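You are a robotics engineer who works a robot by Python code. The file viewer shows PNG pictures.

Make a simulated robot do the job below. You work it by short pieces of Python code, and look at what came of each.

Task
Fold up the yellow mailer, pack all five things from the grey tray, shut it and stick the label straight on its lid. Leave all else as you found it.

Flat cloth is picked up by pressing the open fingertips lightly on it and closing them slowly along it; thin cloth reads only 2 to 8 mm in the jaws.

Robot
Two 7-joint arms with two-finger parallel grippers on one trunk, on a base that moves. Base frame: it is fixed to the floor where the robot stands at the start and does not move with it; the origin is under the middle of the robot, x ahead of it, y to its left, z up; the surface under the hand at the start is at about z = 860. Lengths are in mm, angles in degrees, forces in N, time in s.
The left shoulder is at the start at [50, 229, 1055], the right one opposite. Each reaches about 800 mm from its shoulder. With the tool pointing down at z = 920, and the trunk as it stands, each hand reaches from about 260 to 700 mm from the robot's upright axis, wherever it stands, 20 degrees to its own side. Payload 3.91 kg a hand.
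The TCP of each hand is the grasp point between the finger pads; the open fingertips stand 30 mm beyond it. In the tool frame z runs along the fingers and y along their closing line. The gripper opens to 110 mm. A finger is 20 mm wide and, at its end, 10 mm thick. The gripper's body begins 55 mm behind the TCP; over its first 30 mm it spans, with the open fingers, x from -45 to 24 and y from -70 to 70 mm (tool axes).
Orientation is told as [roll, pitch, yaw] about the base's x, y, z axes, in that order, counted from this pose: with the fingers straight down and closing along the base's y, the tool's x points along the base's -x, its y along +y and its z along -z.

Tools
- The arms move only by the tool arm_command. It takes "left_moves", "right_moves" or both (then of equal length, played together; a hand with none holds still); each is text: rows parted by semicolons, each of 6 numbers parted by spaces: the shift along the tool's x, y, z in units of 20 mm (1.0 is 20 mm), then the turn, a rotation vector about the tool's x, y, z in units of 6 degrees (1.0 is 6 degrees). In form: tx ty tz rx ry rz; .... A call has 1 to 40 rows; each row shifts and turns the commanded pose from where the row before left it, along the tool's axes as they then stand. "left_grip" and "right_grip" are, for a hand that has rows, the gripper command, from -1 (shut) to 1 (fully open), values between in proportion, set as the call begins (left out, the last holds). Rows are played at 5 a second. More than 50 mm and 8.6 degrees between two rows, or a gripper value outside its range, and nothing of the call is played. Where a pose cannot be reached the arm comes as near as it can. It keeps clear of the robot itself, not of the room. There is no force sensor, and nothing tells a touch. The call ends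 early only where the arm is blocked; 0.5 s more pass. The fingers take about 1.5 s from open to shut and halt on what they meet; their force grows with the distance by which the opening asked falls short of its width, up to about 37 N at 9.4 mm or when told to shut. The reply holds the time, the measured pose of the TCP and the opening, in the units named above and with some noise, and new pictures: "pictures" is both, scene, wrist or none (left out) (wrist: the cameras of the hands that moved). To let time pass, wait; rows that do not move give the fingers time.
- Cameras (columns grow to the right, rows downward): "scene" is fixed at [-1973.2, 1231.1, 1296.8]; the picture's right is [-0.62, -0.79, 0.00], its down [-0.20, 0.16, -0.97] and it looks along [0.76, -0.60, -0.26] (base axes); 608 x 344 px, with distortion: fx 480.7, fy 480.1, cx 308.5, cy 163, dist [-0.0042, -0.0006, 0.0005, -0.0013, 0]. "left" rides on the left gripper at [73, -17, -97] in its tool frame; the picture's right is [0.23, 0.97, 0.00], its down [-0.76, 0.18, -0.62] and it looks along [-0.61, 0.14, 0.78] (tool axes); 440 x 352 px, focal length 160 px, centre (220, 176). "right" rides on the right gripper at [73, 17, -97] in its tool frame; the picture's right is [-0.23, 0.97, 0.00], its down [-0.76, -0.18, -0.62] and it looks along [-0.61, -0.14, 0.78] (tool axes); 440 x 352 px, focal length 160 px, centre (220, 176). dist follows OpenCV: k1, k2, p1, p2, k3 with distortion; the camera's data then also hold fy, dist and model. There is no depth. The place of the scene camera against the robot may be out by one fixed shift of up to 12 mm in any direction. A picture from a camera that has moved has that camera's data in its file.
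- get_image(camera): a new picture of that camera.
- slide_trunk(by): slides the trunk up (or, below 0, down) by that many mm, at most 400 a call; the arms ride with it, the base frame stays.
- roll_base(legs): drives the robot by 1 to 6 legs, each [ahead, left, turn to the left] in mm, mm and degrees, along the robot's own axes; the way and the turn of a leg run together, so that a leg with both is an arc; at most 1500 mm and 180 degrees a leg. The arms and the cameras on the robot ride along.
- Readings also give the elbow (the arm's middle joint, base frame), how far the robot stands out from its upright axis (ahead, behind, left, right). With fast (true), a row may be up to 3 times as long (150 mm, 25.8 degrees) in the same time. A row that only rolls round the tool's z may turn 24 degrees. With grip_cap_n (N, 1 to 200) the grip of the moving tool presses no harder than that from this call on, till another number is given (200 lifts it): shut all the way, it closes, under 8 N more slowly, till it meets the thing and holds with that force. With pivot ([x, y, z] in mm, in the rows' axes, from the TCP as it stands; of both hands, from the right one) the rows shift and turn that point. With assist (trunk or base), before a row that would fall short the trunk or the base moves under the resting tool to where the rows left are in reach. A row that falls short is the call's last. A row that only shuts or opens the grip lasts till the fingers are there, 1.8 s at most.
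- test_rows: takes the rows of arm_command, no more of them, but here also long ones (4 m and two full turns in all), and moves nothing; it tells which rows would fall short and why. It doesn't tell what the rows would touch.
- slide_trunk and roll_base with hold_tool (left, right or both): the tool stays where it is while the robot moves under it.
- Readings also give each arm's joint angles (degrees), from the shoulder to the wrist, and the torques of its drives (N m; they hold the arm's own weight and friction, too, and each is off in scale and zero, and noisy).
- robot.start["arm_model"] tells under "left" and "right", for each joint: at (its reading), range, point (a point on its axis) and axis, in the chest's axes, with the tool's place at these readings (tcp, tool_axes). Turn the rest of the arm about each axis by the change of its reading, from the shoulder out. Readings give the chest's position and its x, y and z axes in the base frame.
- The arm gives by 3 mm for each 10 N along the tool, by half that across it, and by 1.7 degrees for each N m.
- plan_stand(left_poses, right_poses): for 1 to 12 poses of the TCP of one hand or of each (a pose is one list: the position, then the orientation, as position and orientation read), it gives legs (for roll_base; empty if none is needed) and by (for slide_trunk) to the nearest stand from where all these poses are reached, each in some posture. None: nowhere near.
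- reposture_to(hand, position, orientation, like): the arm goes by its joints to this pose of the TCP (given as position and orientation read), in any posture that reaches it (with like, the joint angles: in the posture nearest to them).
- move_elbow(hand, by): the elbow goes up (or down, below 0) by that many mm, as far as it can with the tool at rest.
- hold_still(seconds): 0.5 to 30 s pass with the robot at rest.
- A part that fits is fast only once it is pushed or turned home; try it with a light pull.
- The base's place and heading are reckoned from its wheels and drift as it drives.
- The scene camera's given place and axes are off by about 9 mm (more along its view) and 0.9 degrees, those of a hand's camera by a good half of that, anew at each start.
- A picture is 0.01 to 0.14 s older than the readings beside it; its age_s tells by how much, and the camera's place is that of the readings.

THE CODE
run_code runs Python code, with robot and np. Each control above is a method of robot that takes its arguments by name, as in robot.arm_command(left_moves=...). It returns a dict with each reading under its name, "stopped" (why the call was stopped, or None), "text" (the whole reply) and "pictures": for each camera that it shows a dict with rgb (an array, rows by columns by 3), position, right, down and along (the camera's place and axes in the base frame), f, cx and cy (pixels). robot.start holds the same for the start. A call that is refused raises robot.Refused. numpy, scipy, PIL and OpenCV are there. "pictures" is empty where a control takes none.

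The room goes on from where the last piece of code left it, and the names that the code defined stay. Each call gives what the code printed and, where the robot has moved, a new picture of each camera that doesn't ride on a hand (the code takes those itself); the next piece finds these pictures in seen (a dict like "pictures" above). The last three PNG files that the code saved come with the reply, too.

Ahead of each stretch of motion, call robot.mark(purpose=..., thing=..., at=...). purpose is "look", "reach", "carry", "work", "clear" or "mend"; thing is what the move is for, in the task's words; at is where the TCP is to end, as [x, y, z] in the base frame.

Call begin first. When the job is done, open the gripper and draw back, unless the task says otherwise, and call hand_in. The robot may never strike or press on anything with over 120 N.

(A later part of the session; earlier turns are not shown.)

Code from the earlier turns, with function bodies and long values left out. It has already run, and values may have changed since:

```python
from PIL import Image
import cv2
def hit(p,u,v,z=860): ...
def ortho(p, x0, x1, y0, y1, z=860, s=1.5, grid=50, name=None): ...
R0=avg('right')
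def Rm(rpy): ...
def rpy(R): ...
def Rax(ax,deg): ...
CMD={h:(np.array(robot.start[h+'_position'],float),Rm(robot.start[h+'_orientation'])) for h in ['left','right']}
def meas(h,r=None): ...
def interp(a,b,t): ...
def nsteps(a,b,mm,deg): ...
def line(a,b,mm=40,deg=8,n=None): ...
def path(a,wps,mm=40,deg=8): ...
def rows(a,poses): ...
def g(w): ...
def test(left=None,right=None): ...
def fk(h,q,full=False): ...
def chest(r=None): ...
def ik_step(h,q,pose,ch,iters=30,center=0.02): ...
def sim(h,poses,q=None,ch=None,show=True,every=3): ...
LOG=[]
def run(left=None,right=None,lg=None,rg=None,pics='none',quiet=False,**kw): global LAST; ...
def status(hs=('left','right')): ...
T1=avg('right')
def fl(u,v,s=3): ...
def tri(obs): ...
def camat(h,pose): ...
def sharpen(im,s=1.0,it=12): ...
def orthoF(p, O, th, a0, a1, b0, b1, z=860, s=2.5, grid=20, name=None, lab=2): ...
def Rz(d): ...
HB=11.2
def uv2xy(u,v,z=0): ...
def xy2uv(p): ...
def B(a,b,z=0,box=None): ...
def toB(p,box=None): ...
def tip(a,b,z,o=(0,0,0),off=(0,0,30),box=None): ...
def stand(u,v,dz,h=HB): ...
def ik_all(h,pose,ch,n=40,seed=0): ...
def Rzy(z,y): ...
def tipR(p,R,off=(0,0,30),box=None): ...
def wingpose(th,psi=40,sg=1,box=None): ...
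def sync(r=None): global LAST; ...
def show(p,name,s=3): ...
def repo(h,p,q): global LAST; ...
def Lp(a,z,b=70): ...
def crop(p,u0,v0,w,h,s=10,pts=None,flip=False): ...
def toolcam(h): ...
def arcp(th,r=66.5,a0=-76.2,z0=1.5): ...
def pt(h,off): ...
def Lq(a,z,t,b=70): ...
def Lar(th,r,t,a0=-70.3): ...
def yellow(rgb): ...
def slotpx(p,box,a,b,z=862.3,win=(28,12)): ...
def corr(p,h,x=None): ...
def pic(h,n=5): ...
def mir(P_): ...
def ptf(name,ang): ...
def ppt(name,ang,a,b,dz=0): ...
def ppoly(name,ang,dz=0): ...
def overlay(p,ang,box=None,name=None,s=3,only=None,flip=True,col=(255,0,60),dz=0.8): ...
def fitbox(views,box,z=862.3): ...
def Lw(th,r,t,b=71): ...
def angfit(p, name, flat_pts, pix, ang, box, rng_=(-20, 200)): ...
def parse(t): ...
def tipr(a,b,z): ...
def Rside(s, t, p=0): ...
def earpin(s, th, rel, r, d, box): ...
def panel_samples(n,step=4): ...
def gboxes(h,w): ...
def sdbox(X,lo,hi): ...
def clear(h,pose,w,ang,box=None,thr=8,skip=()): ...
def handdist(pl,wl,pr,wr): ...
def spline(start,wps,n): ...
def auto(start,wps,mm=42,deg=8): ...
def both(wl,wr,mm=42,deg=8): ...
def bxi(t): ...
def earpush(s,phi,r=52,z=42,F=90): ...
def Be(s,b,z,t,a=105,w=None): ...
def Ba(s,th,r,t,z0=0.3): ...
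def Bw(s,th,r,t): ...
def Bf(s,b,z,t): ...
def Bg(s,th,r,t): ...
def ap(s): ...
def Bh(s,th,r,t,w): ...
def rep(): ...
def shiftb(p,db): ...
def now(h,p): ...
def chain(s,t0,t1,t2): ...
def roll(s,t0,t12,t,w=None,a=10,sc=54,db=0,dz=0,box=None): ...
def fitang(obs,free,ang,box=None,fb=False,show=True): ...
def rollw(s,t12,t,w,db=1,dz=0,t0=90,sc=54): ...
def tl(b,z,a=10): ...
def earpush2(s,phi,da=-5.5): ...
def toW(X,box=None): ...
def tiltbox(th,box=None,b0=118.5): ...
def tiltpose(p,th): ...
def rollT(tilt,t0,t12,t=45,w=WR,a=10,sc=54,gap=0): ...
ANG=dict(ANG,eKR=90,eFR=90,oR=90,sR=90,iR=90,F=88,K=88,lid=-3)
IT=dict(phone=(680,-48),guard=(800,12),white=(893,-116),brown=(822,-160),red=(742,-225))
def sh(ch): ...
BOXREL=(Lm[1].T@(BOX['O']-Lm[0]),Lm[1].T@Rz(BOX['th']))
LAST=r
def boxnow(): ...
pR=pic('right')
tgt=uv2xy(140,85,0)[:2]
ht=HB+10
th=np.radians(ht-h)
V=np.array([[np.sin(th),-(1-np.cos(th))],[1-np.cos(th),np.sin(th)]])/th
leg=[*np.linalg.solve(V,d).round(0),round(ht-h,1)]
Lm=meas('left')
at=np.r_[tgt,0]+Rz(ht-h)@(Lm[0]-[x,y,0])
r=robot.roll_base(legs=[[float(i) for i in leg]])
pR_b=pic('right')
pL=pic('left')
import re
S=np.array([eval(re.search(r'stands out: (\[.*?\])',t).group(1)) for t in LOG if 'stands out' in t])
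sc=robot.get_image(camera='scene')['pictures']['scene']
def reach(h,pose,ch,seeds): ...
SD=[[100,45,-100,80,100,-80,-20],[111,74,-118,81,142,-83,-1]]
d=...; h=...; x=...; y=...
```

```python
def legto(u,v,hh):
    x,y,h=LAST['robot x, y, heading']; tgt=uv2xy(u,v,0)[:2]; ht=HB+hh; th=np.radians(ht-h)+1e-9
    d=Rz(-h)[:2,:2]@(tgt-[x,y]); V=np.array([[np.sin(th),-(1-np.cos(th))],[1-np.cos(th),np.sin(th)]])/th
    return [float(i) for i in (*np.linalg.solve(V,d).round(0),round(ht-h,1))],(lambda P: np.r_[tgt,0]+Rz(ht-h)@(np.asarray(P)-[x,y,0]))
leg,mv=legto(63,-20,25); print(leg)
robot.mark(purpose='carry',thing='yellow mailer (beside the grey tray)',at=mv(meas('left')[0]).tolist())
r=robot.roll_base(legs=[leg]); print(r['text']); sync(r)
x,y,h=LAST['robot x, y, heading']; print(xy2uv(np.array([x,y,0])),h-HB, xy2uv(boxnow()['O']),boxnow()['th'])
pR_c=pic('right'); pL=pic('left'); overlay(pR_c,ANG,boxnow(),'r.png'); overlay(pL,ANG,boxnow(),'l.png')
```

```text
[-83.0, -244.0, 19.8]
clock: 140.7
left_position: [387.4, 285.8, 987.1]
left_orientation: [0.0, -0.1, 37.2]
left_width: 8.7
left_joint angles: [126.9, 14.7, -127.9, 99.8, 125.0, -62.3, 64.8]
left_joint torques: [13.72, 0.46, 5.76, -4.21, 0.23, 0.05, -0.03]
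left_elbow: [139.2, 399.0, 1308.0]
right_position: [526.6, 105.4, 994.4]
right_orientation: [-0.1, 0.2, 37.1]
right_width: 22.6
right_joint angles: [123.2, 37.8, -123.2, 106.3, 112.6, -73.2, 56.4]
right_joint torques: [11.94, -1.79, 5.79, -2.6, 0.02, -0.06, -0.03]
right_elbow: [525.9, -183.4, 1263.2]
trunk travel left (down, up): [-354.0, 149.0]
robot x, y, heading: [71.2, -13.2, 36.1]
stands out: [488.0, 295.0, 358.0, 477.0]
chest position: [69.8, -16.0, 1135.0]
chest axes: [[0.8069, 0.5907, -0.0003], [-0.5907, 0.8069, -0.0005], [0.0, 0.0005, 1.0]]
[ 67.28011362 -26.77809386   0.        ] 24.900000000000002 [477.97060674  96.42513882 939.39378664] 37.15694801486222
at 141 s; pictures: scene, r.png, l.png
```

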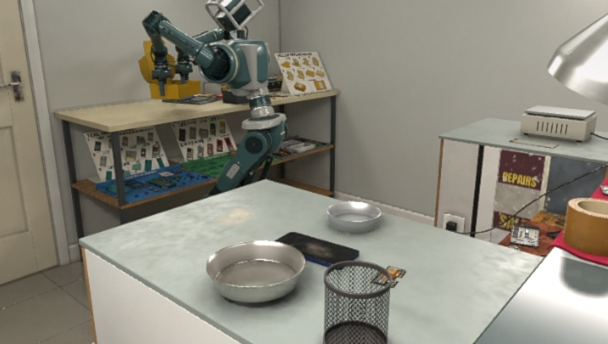

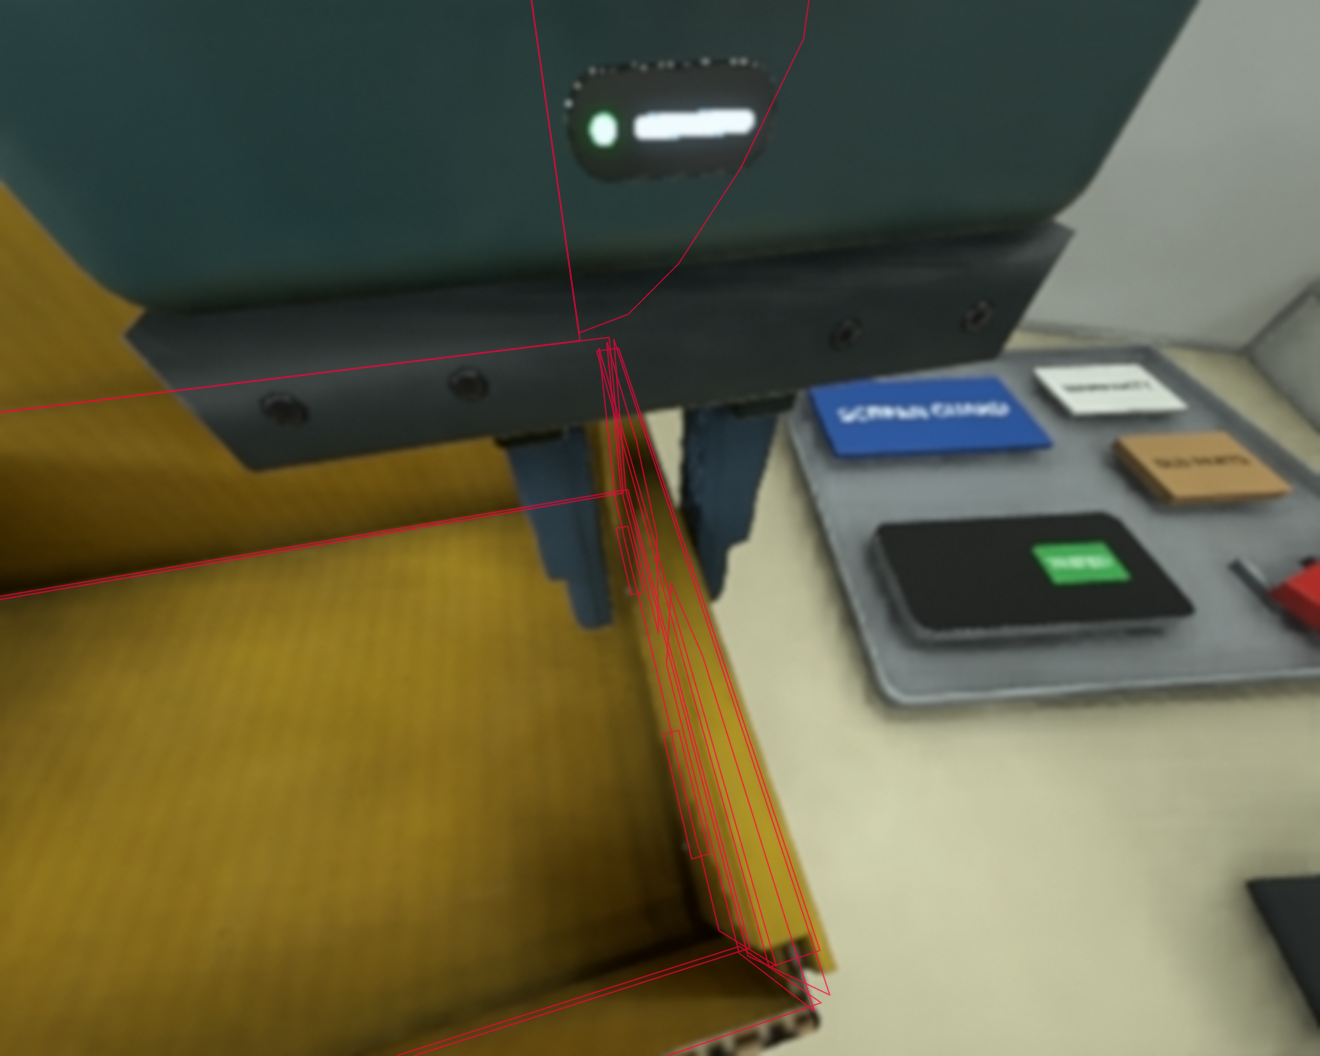

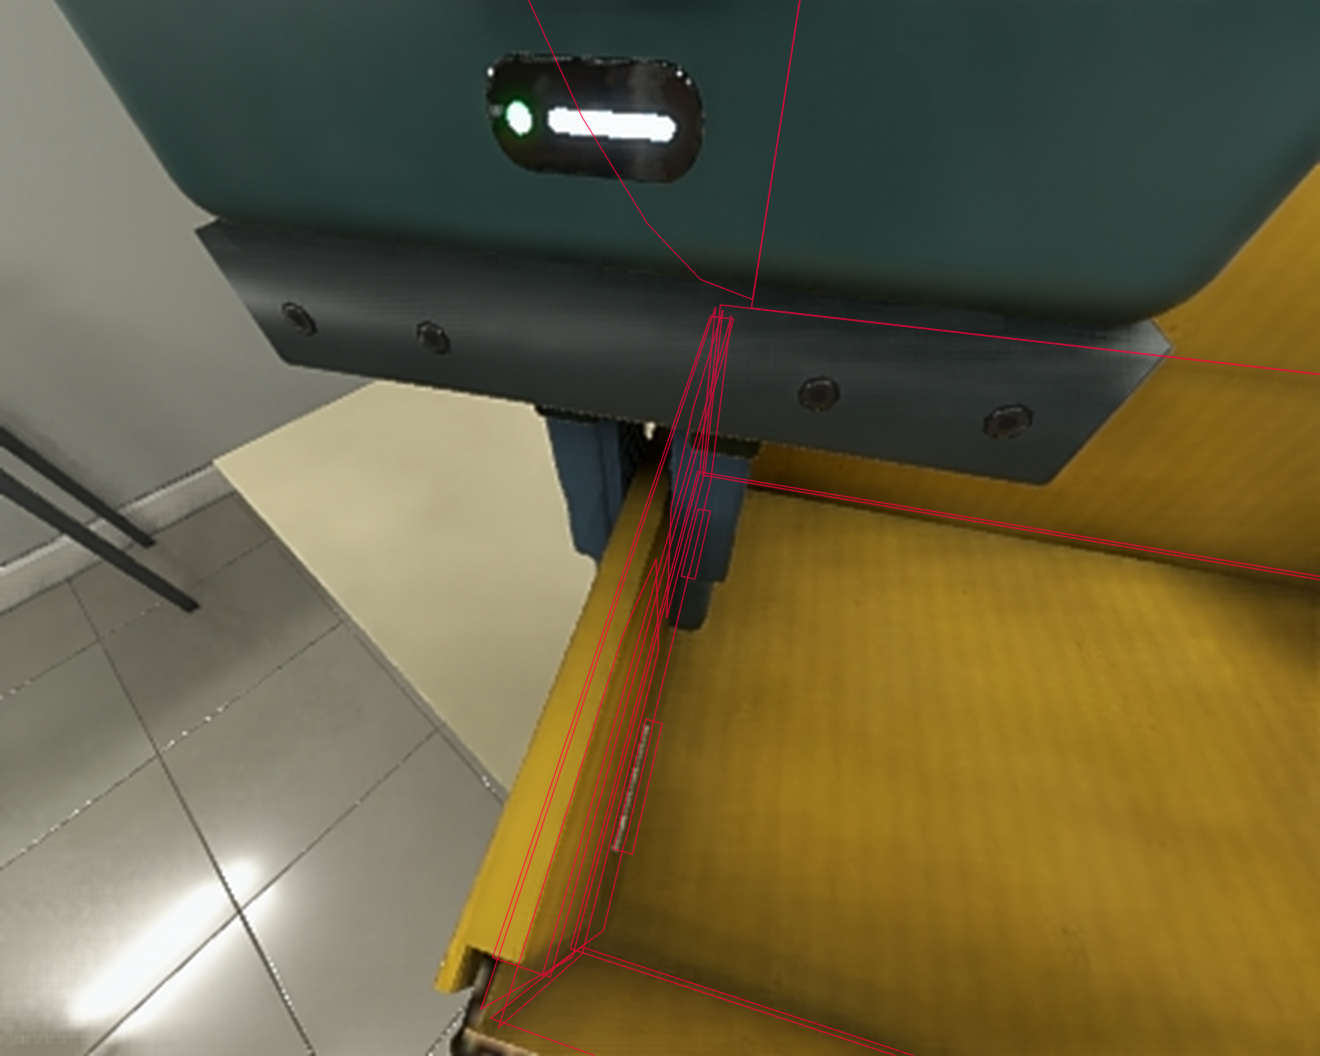

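```python
def zoom(p,x0,y0,x1,y1,s,name,gam=1.0):
    # coordinates in the flipped x3 picture; grid ticks give those coordinates
    im=p['rgb'][::-1,::-1].astype(np.float32)
    xs=(x0+(np.arange(int((x1-x0)*s))+.5)/s)/3-.5; ys=(y0+(np.arange(int((y1-y0)*s))+.5)/s)/3-.5
    X,Y=np.meshgrid(xs,ys); o=cv2.remap(im,X.astype(np.float32),Y.astype(np.float32),cv2.INTER_LANCZOS4)
    o=np.ascontiguousarray((255*(np.clip(o,0,255)/255)**gam).astype(np.uint8)); st=50
    for x in range(int(np.ceil(x0/st))*st,x1,st):
        c=int((x-x0)*s); cv2.line(o,(c,0),(c,8),(255,0,0),1); cv2.putText(o,str(x),(c+2,20),0,0.45,(255,0,0),1)
        for y in range(int(np.ceil(y0/st))*st,y1,st): cv2.circle(o,(c,int((y-y0)*s)),1,(255,0,255),-1)
    for y in range(int(np.ceil(y0/st))*st,y1,st):
        c=int((y-y0)*s); cv2.line(o,(0,c),(8,c),(255,0,0),1); cv2.putText(o,str(y),(10,c+4),0,0.45,(255,0,0),1)
    if name: Image.fromarray(o).save(name)
    return o
_=zoom(pR_c,770,320,1320,730,2.5,'a.png',0.75); _=zoom(pR_b,790,260,1320,620,2.5,'b.png',0.75); _=zoom(corr(T1,'right'),380,520,860,890,2.8,'c.png',0.75)
```

```text
at 141 s; pictures: a.png, b.png, c.png
```

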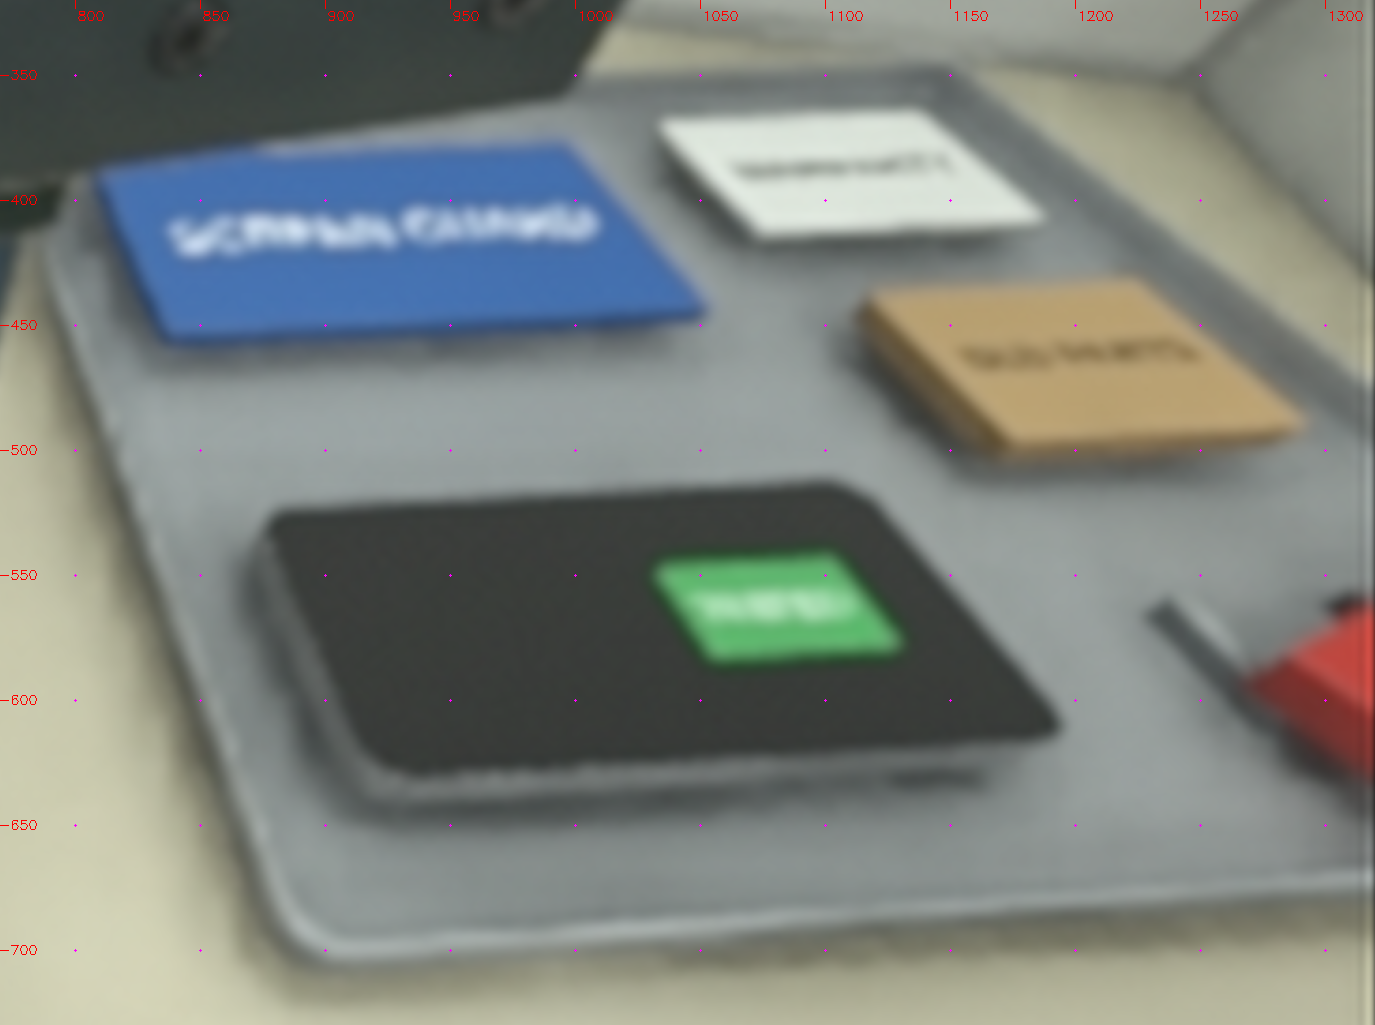

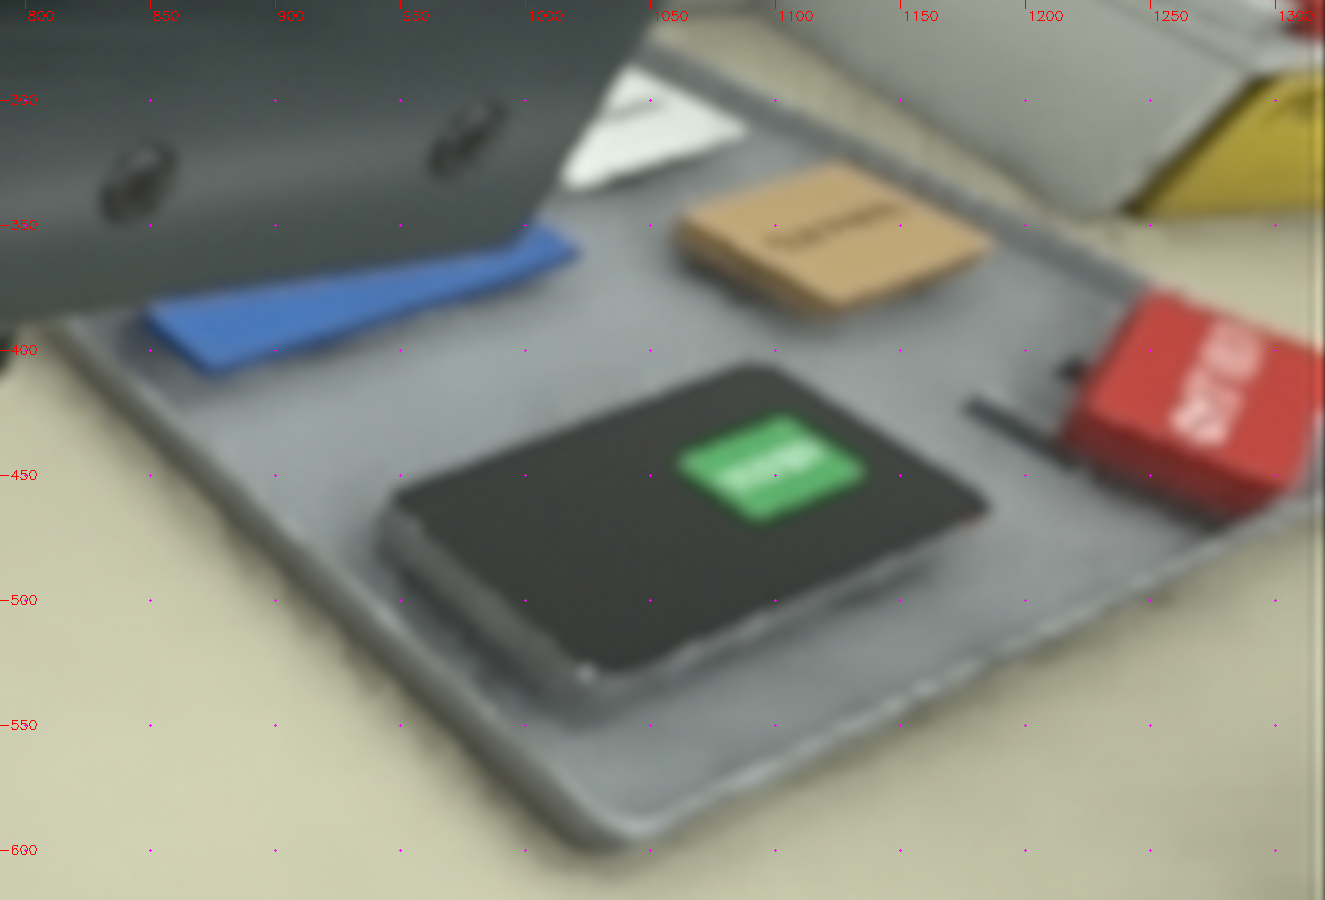

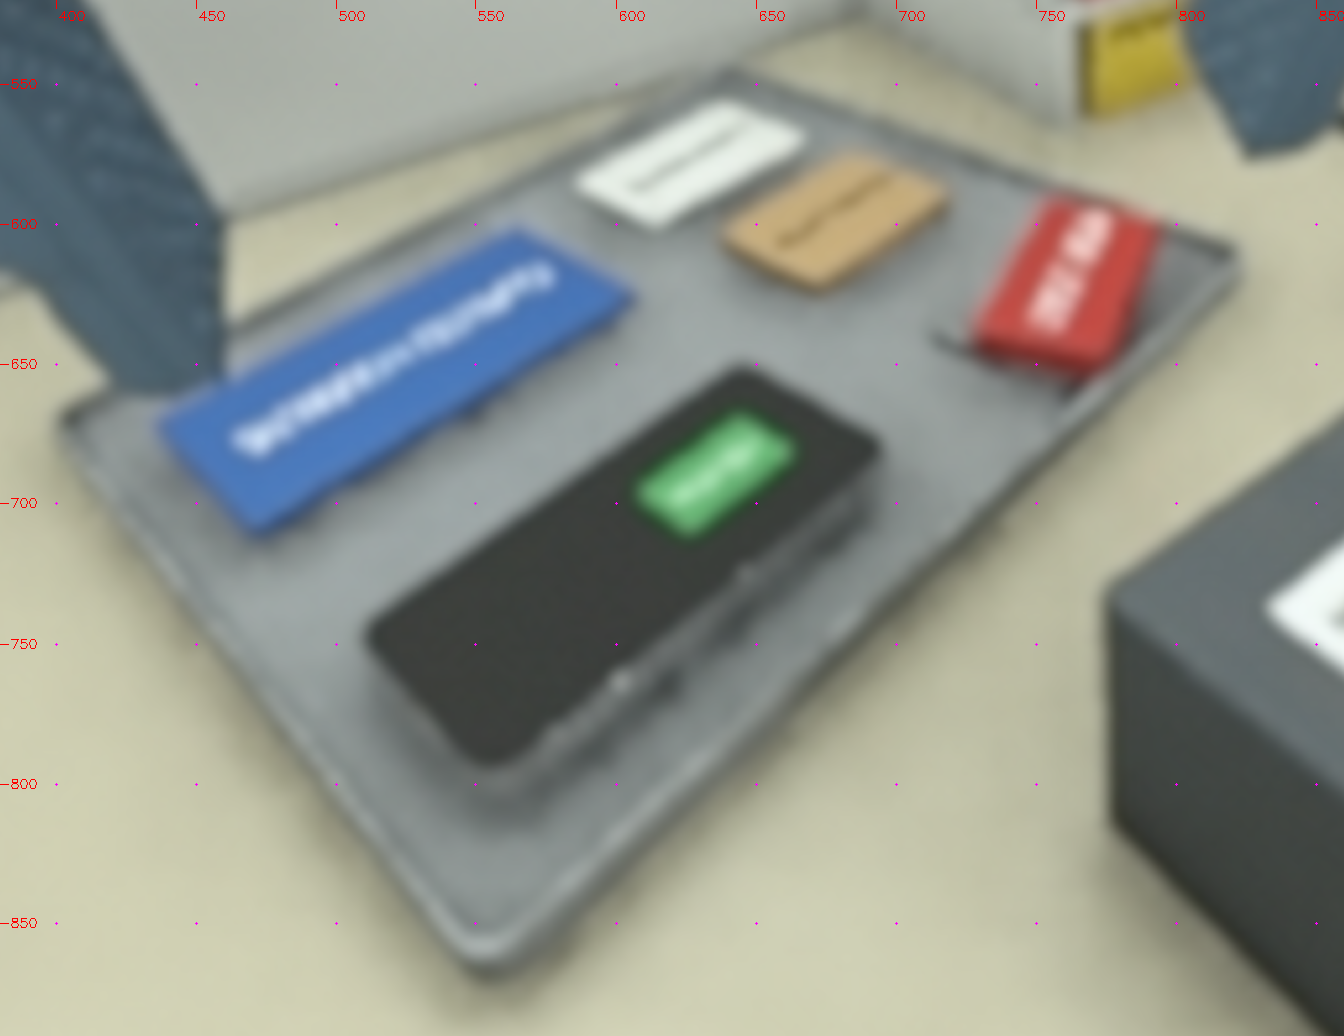

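```python
T1c=corr(T1,'right')
def T3(c=None,b=None,t=None):
    ob=[(p,*fl(*x)) for p,x in ((pR_c,c),(pR_b,b),(T1c,t)) if x]
    X,res=tri(ob); return X.round(1),res
P={'green_nl':((1054,585),(1094,469),(626,713)),'green_nr':((1133,580),(1137,448),(665,682)),'green_fl':((1030,546),(1060,445),(606,696)),'green_fr':((1104,540),(1104,425),(645,666)),
'guard_nl':((838,455),(875,409),(472,712)),'guard_nr':((1054,445),(1023,361),(608,626)),'guard_fl':((807,387),None,(435,672)),'guard_fr':((997,375),None,(565,601)),
'white_nl':((1072,416),None,(614,602)),'white_nr':((1190,407),(1090,311),(668,569)),'white_fl':((1031,367),None,(584,586)),'white_fr':((1138,363),None,(638,555)),
'brown_nl':((1173,497),(1127,380),(672,622)),'brown_nr':((1295,489),(1190,356),(721,589)),'brown_fl':((1117,436),(1062,345),(637,603)),'brown_fr':((1226,431),(1125,324),(686,573)),
'red_fl':((1287,585),(1224,424),(728,636)),'red_nl':(None,(1303,457),(775,645)),'red_fr':(None,(1252,374),(754,588)),'tray_nl':((897,698),(1045,592),(553,859))}
for k,v in P.items(): print(k,*T3(*v), '| cb', T3(v[0],v[1])[0] if v[0] and v[1] else '')
```

```text
green_nl [663.3 -64.4 875.5] [[0.4, -0.4], [-0.0, -0.5], [0.1, 0.8]] | cb [664.6 -65.1 875.5]
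green_nr [ 686.2 -104.1  873.9] [[0.4, -0.0], [-0.1, -0.9], [0.2, 0.8]] | cb [ 687.7 -104.9  873.9]
green_fl [685.8 -53.2 876.4] [[0.5, -0.3], [-0.2, -0.0], [-0.0, 0.3]] | cb [688.1 -54.8 874.8]
green_fr [709.3 -93.  875.3] [[-0.1, -0.1], [0.1, -0.3], [0.1, 0.2]] | cb [708.3 -92.  876.5]
guard_nl [723.5  57.8 870.2] [[0.4, -0.6], [-0.0, -0.4], [0.1, 0.9]] | cb [725.4  57.5 870.2]
guard_nr [794.3 -75.3 869.9] [[0.2, -0.3], [0.0, -0.5], [0.2, 0.6]] | cb [795.5 -75.6 870.3]
guard_fl [785.9  93.5 874.5] [[0.1, -0.2], [0.0, 0.2]] | cb 
guard_fr [862.3 -38.4 871.9] [[0.3, -0.8], [0.2, 0.5]] | cb 
white_nl [839.4 -91.4 867. ] [[0.1, -0.3], [0.0, 0.2]] | cb 
white_nr [ 882.7 -170.1  869.1] [[0.2, -0.2], [0.1, -0.7], [0.2, 0.5]] | cb [ 884.  -170.5  869.7]
white_fl [890.2 -64.5 869.4] [[0.3, -0.7], [0.2, 0.4]] | cb 
white_fr [ 937.  -145.8  868.1] [[0.1, -0.1], [0.0, 0.1]] | cb 
brown_nl [ 764.  -136.2  875. ] [[-0.6, -0.2], [0.4, -0.7], [0.3, 0.5]] | cb [ 759.1 -131.5  879.3]
brown_nr [ 803.9 -207.4  873. ] [[-0.2, -0.5], [0.4, -0.8], [0.3, 0.7]] | cb [ 800.7 -203.5  876.4]
brown_fl [ 816.2 -113.1  873.5] [[0.0, -0.4], [0.1, -0.2], [0.1, 0.3]] | cb [ 815.1 -112.1  874.8]
brown_fr [ 856.1 -184.8  871.9] [[-0.3, -0.2], [0.3, -0.5], [0.2, 0.3]] | cb [ 852.4 -181.5  874.7]
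red_fl [ 716.  -177.3  874.9] [[0.2, 0.8], [-0.2, -0.4], [-0.1, -0.1]] | cb [ 717.3 -179.   873.7]
red_nl [ 688.9 -211.4  872.5] [[-0.0, 0.1], [-0.0, -0.1]] | cb 
red_fr [ 780.2 -237.5  875.8] [[-0.0, 0.1], [-0.0, -0.1]] | cb 
tray_nl [570.7   2.6 872.5] [[0.4, -0.2], [-0.1, -0.3], [-0.1, 0.6]] | cb [571.7   1.9 871.7]
at 141 s; pictures: none, as the robot has not moved
```

```python
bn=boxnow(); th0=LAST['robot x, y, heading'][2]+0.6
Onew=np.r_[(bn['O']+Rz(th0)@[42,0,0])[:2],859.6]
Rt=Rz(th0)@BOXREL[1].T; Lt=(Onew-Rt@BOXREL[0],Rt)
BOXn=dict(O=np.r_[Onew[:2],860.],th=th0); print(BOXn,xy2uv(BOXn['O']))
def tipW(x,y,z,yaw,lean=0): 
    R=Rz(yaw)@Rax([0,1,0],-lean)@Rm([0,0,0]); return (np.array([x,y,z],float)-R@[0,0,30],R)
c=[hit(pR_c,*fl(*q),875.5) for q in ((874,525),(1110,511),(1200,615),(922,631))]; c=np.array(c); print(c.round(1),c.mean(0),np.linalg.norm(c-np.roll(c,1,0),axis=1), np.degrees(np.arctan2(*(c[1]+c[2]-c[0]-c[3])[1::-1])))
PH=c.mean(0)
L0=CMD['left']; R0p=CMD['right']
mid=(L0[0]*0.35+Lt[0]*0.65+Rz(th0)@[10,0,0],Lt[1])
pl=spline(L0,[mid,Lt],6)
pre=tipW(PH[0],PH[1],935,119)
prr=[(R0p[0]+[0,0,4],R0p[1]),(R0p[0]+[0,0,8],R0p[1]),(R0p[0]+[0,0,10],R0p[1]),(R0p[0]+[0,0,10]+Rz(th0)@[0,-3,0],R0p[1])]
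prr2=auto(prr[-1],[tipW(*(0.4*R0p[0][:2]+0.6*PH[:2]),968,85),pre])
for p in pl: print((p[0]-L0[0]).round(1))
print(len(prr2)); test(pl,prr+prr2)
```

```text
{'O': array([483.81323357, 212.52730391, 860.        ]), 'th': 36.7} [515.87918869 114.50660489 860.        ]
[[ 668.1   27.4  875.5]
 [ 735.2  -98.5  875.5]
 [ 674.3 -130.7  875.5]
 [ 608.7   -4.2  875.5]] [671.5873817  -51.50935613 875.5       ] [ 67.24287532 142.67268369  68.94527566 142.45505498] -62.28151544439275
[ 8.3  6.2 -9. ]
[ 18.3  13.7 -22.9]
[ 25.9  19.3 -37.9]
[ 30.7  23.  -53.7]
[ 33.7  25.2 -71. ]
[ 34.4  25.7 -80.2]
12
every row is in reach
at 141 s; pictures: scene
```

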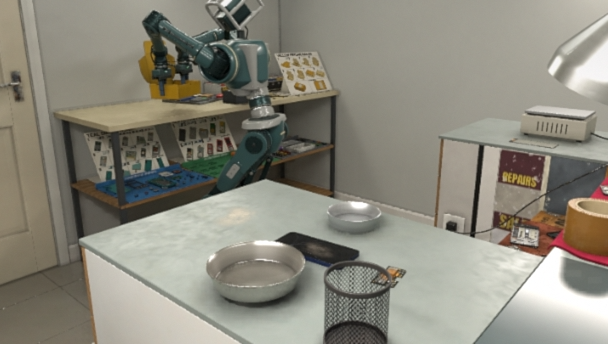

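```python
robot.mark(purpose='reach',thing='phone (the left hand sets the yellow mailer down meanwhile)',at=pre[0].tolist())
run(left=pl,right=prr+prr2,rg=92)
BOX=dict(BOXn); bn=boxnow(); print(bn['O'],bn['th'])
pR_d=pic('right'); pL=pic('left'); overlay(pR_d,ANG,BOX,'r.png'); overlay(pL,ANG,BOX,'l.png')
```

```text
left t=144.5 [420.6 310.7 907.9] [-0.3, 0.0, 36.6] w 8.7 err [-1.2 -0.8  1. ] [-0.1  0.  -0.1] q [112, 14, -126, 90, 114, -61, 63]
right t=144.5 [671.5 -53.  963.3] [0.3, -0.1, 119.1] w 92.1 err [-0.1 -1.5 -1.7] [-0.1  0.3  0.1] q [118, 64, -123, 95, 102, -82, -56]
[482.38617022 211.42663666 860.81998246] 36.5564241525699
at 144 s; pictures: scene, r.png, l.png
```

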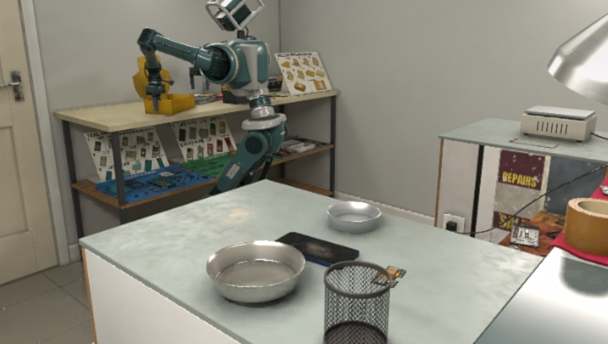

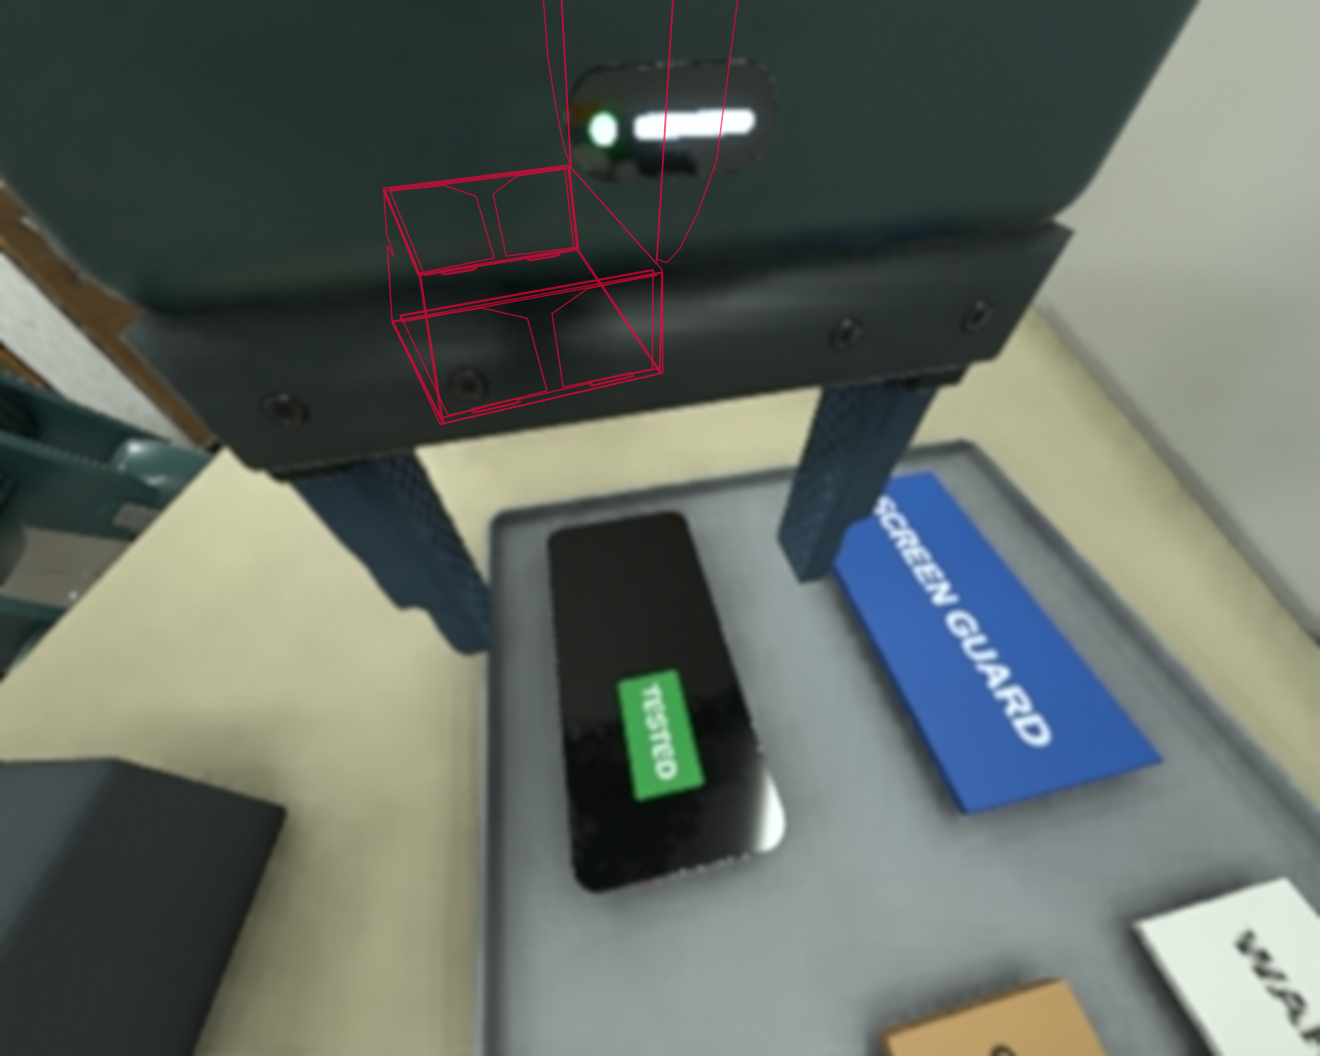

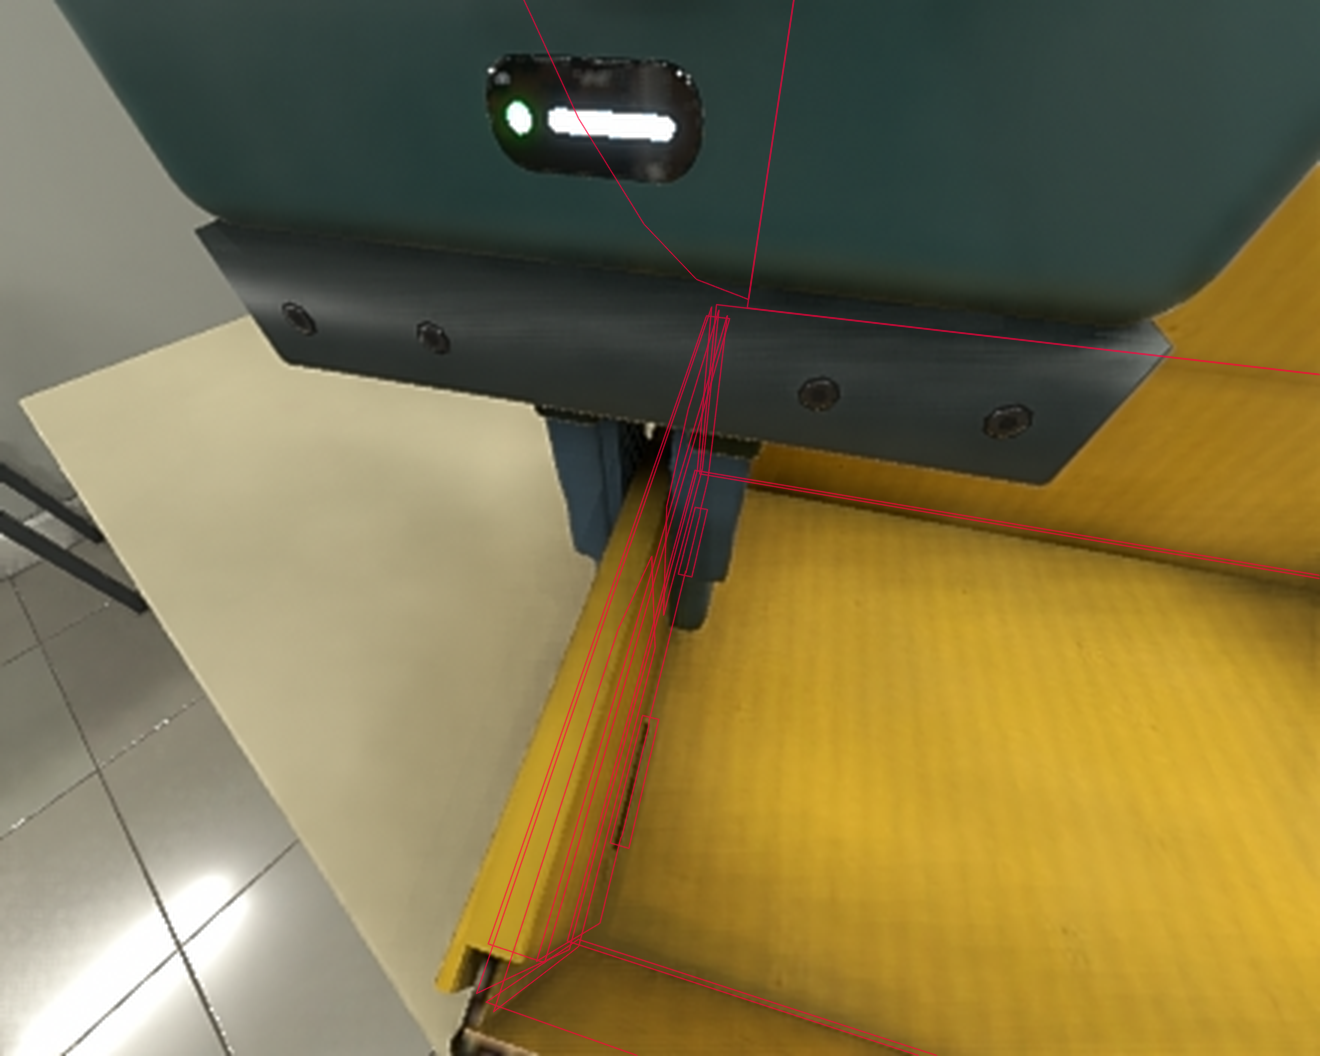

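```python
def T2(*ob):
    X,res=tri([(p,*fl(*x)) for p,x in ob]); return X.round(1),res
for k,c_,d_ in (('green_nl',(1054,585),(618,682)),('green_nr',(1133,580),(637,801)),('green_fl',(1030,546),(676,669)),('green_fr',(1104,540),(704,786)),
                ('guard_nr',(1054,445),(967,810)),('guard_fr',(997,375),(1163,760)),('guard_fl',(807,387),(932,472)),('white_nl',(1072,416),(1135,924)),('white_fl',(1031,367),(1286,878)),
                ('brown_nl',(1173,497),(885,1033)),('brown_fl',(1117,436),(1061,980))):
    print(k,*T2((pR_c,c_),(pR_d,d_)))
_=ortho(pR_d,560,900,-200,120,z=875.5,s=3,grid=20,name='o.png')
```

```text
green_nl [661.4 -63.6 878.3] [[-0.2, -0.3], [-0.4, 0.3]]
green_nr [ 680.5 -100.5  879.3] [[-0.2, -0.2], [-0.3, 0.2]]
green_fl [682.2 -52.7 879.8] [[-0.4, -0.6], [-0.8, 0.6]]
green_fr [701.7 -89.6 880.8] [[-0.7, -0.7], [-1.2, 1.0]]
guard_nr [787.1 -72.6 874.9] [[-0.1, -0.2], [-0.4, 0.4]]
guard_fr [855.4 -37.2 876. ] [[-0.1, -0.8], [-1.6, 1.0]]
guard_fl [787.5  93.7 874. ] [[0.0, -0.0], [-0.0, 0.0]]
white_nl [834.7 -89.7 870. ] [[-0.1, -0.3], [-0.6, 0.4]]
white_fl [883.7 -63.6 872.3] [[-0.2, -1.0], [-2.5, 1.3]]
brown_nl [ 759.6 -133.4  877.5] [[-0.5, -0.4], [-0.9, 1.0]]
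brown_fl [ 806.1 -109.3  879. ] [[-0.5, -0.8], [-1.7, 1.5]]
at 144 s; pictures: o.png
```

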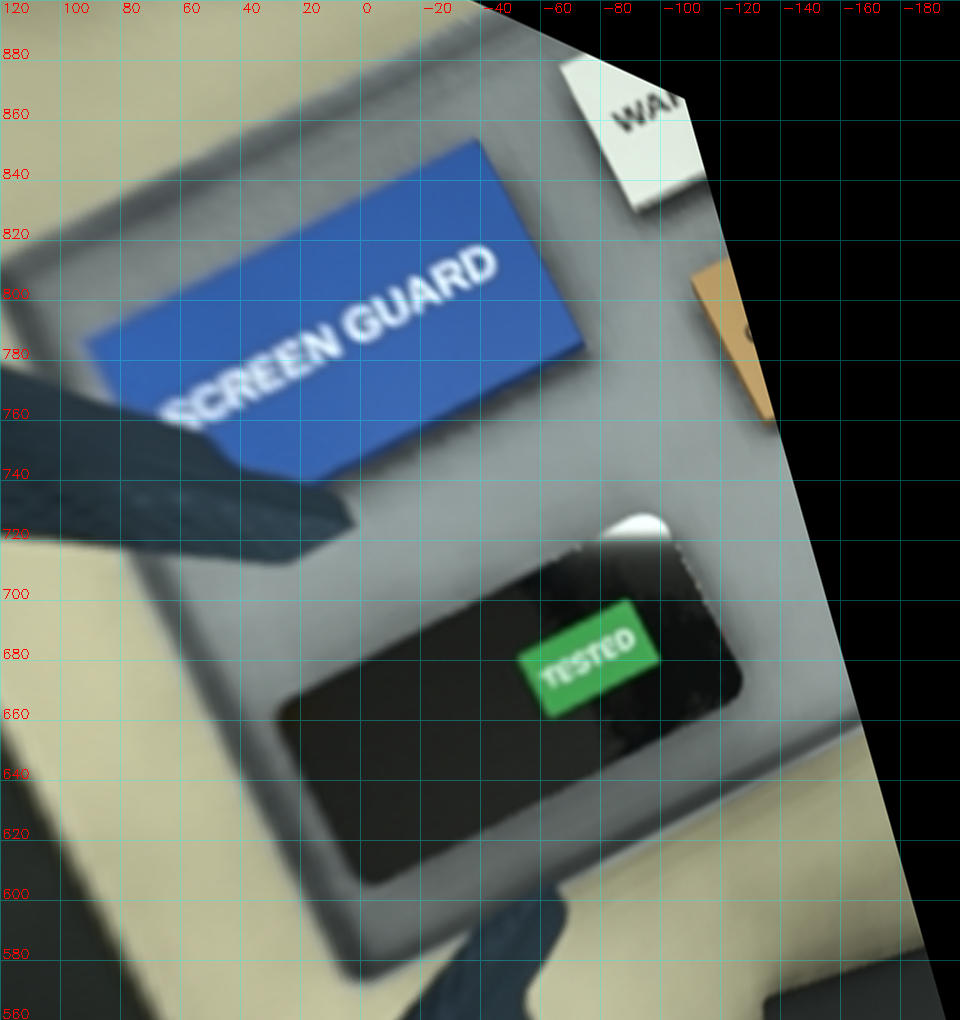

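```python
gp=tipW(666.9,-50.4,867.5,117.5)
robot.mark(purpose='reach',thing='phone',at=gp[0].tolist())
run(right=[tipW(668,-50.6,905,118),tipW(666.9,-50.4,880,117.5),gp],rg=82)
pp=pic('right'); show(pp,'a.png')
```

```text
right t=145.5 [662.5 -52.2 895.6] [0.1, -0.1, 117.8] w 82.2 err [-4.4 -1.8 -1.9] [0.  0.1 0.3] q [110, 64, -124, 96, 97, -73, -53]
at 145 s; pictures: scene, a.png
```

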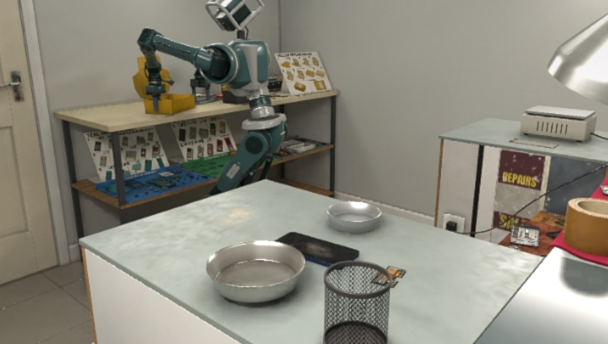

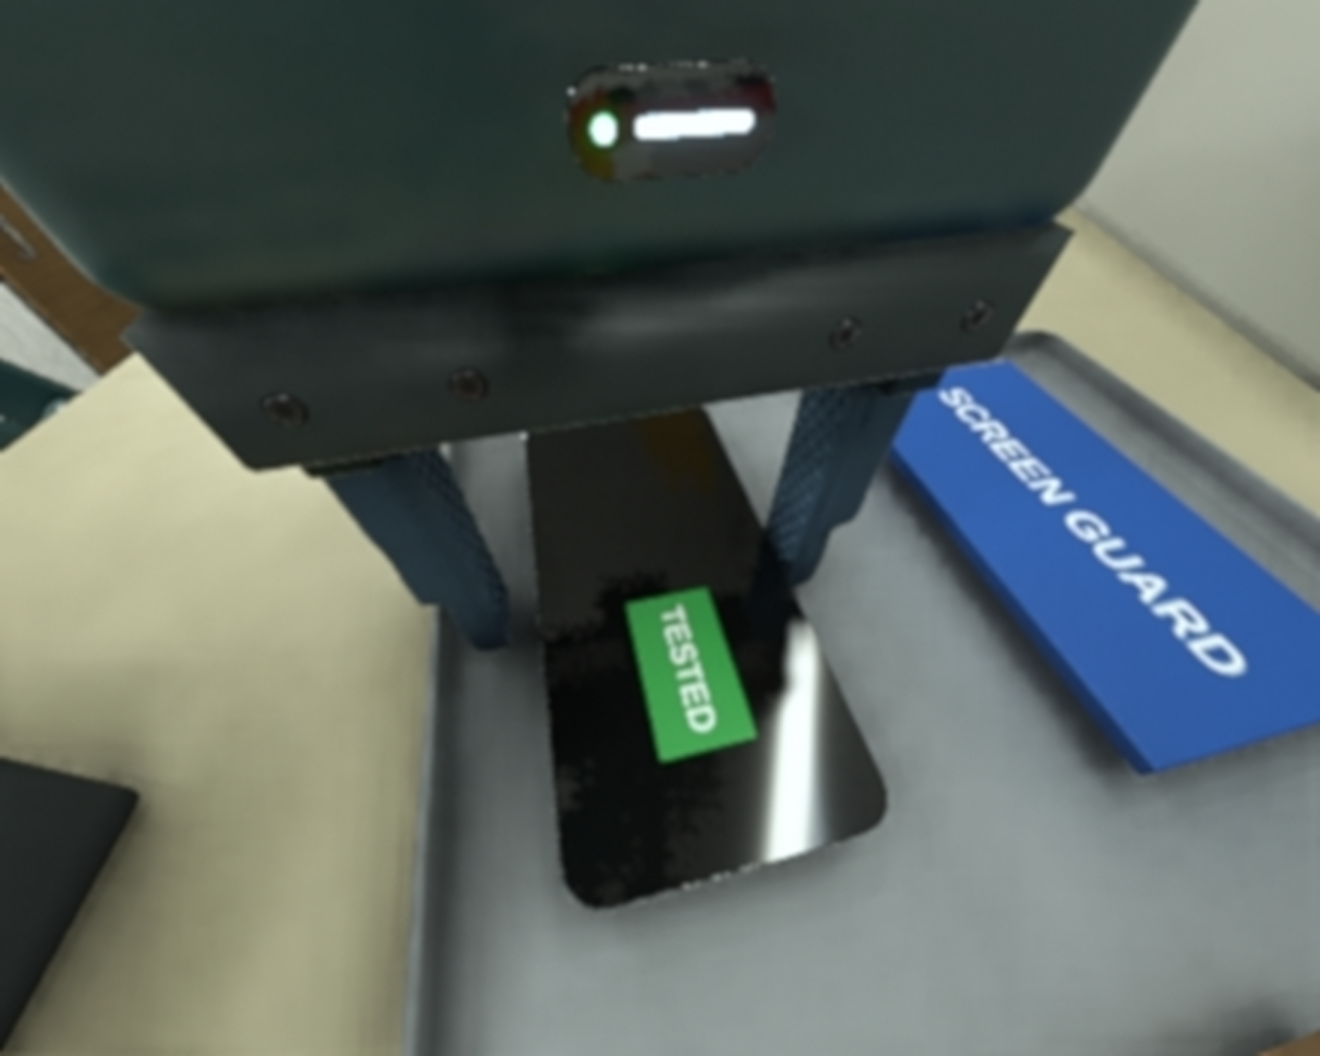

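```python
for k,d_,e_ in (('green_nl',(618,682),(625,603)),('green_nr',(637,801),(661,763)),('green_fl',(676,669),(707,586)),('green_fr',(704,786),(757,738)),('guard_nr',(967,810),(1153,769)),('guard_fl',(932,472),(1003,361))):
    print(k,*T2((pR_d,d_),(pp,e_)), hit(pR_d,*fl(*d_),878.5).round(1),hit(pp,*fl(*e_),878.5).round(1))
print(LAST['text'])
print(now('right',pp) if False else '', pp['position'])
m=meas('right')
for q in ((527,435),(562,870),(705,410),(884,790)): print(((hit(pp,*fl(*q),878.5)-m[0])@m[1]).round(1))
```

```text
green_nl [660.6 -64.4 879.2] [[0.5, 0.1], [-0.8, -0.1]] [661.1 -64.1 878.5] [659.9 -64.1 878.5]
green_nr [ 679.6 -100.2  876.3] [[0.3, 0.4], [-0.5, -0.5]] [ 680.3 -100.7  878.5] [ 679.3 -100.5  878.5]
green_fl [680.8 -52.3 876.8] [[0.3, 0.2], [-0.5, -0.2]] [681.4 -53.1 878.5] [680.5 -53.3 878.5]
green_fr [700.3 -88.6 872.3] [[0.4, 0.7], [-0.7, -0.9]] [700.7 -90.3 878.5] [699.  -90.  878.5]
guard_nr [788.1 -72.2 872.1] [[-0.0, 0.0], [-0.0, -0.0]] [785.  -74.1 878.5] [782.7 -75.  878.5]
guard_fl [786.5  96.1 872.8] [[1.1, 0.6], [-1.4, -0.7]] [785.3  88.3 878.5] [780.3  86.7 878.5]
clock: 145.5
left_position: [420.6, 310.7, 907.9]
left_orientation: [-0.3, 0.0, 36.6]
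left_width: 8.7
left_joint angles: [111.5, 13.9, -126.2, 89.6, 114.3, -61.3, 63.1]
left_joint torques: [15.27, -0.53, 5.93, -3.09, 0.2, 0.06, -0.02]
left_elbow: [172.9, 413.7, 1229.7]
right_position: [662.5, -52.2, 895.6]
right_orientation: [0.1, -0.1, 117.8]
right_width: 82.2
right_joint angles: [109.7, 63.7, -124.5, 96.1, 97.2, -72.7, -52.9]
right_joint torques: [10.45, -2.58, 6.4, -1.56, 0.0, 0.03, -0.09]
right_elbow: [523.2, -303.4, 1171.3]
right joints allow a turn about the tool's z of: [220.0, -120.0]
trunk travel left (down, up): [-354.0, 149.0]
robot x, y, heading: [71.3, -13.4, 36.1]
stands out: [523.0, 295.0, 357.0, 568.0]
chest position: [69.5, -15.8, 1133.1]
chest axes: [[0.8069, 0.5907, 0.0], [-0.5907, 0.8069, 0.0], [0.0, 0.0001, 1.0]]
 [ 686.24571646 -125.61198151  993.1151276 ]
[-67.7  29.6  17.3]
[64.8 30.8 17. ]
[-66.2 -37.5  17.2]
[ 66.6 -37.2  16.9]
at 145 s; pictures: none, as the robot has not moved
```

```python
g2=(gp[0]+gp[1]@[0,-3.5,0]+[0,0,1],gp[1])
run(right=[g2,g2],rg=0,grip_cap_n=22)
print(LAST['right_width'])
EO=meas('right')[0]-CMD['right'][0]
bn=boxnow(); BOX=dict(O=np.r_[bn['O'][:2],860.],th=36.6)
def over(a,b,z,yaw=90): return tip(a,b,z,(0,0,yaw))
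wp=[(g2[0]+[0,0,30],g2[1]),tipW(655,-25,950,119),over(-5,-140,100,87),over(-3,-40,97),over(-2,-20,80)]
pc=auto(CMD['right'],wp,mm=45)
for p in pc: print(toB(p[0]+p[1]@[0,0,30]).round(0),clear('right',p,69,ANG,thr=8),handdist(CMD['left'],9,p,69))
print(handdist(CMD['left'],9,over(-2,-20,4),82))
_=test(right=pc+[over(-2,-20,40),over(-2,-20,4)])
```

```text
right t=146.2 [668.5 -47.3 898.3] [0.2, -0.1, 117.8] w 69.8 err [-1.5  1.5 -0.2] [-0.   0.2  0.3] q [109, 63, -124, 94, 98, -73, -54]
69.8
[  -5. -321.   37.] [] 311.4
[  -3. -306.   79.] [] 298.0
[  -2. -279.   92.] [] 273.4
[  -3. -242.   96.] [] 238.6
[  -4. -198.   99.] [] 196.9
[  -5. -154.  100.] [] 154.7
[  -5. -113.  100.] [] 115.5
[ -4. -71.  99.] [] 74.8
[ -3. -35.  95.] [] 38.8
[ -2. -20.  80.] [] 22.9
16.7
every row is in reach
at 146 s; pictures: scene
```

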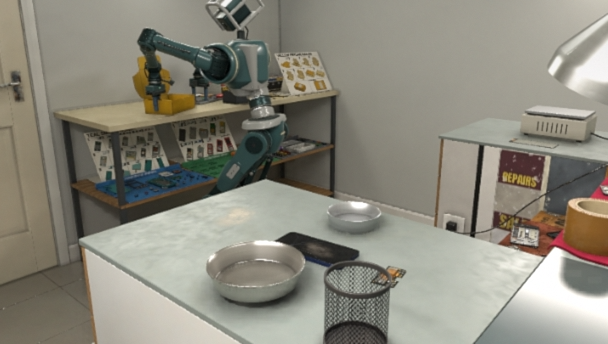

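```python
robot.mark(purpose='carry',thing='phone (into the yellow mailer)',at=over(-2,-20,4)[0].tolist())
run(right=pc)
pp=pic('right'); overlay(pp,ANG,BOX,'a.png'); pL=pic('left'); overlay(pL,ANG,BOX,'l.png'); print(pt('right',(0,0,30)))
```

```text
right t=148.6 [493.3 192.  969.7] [0.1, -0.2, 126.7] w 69.6 err [ 0.6 -2.2 -0.3] [0.1 0.2 0.1] q [110, 24, -112, 95, 108, -76, -25]
[ -2.87337328 -21.99851235  79.70022846]
at 149 s; pictures: scene, a.png, l.png
```

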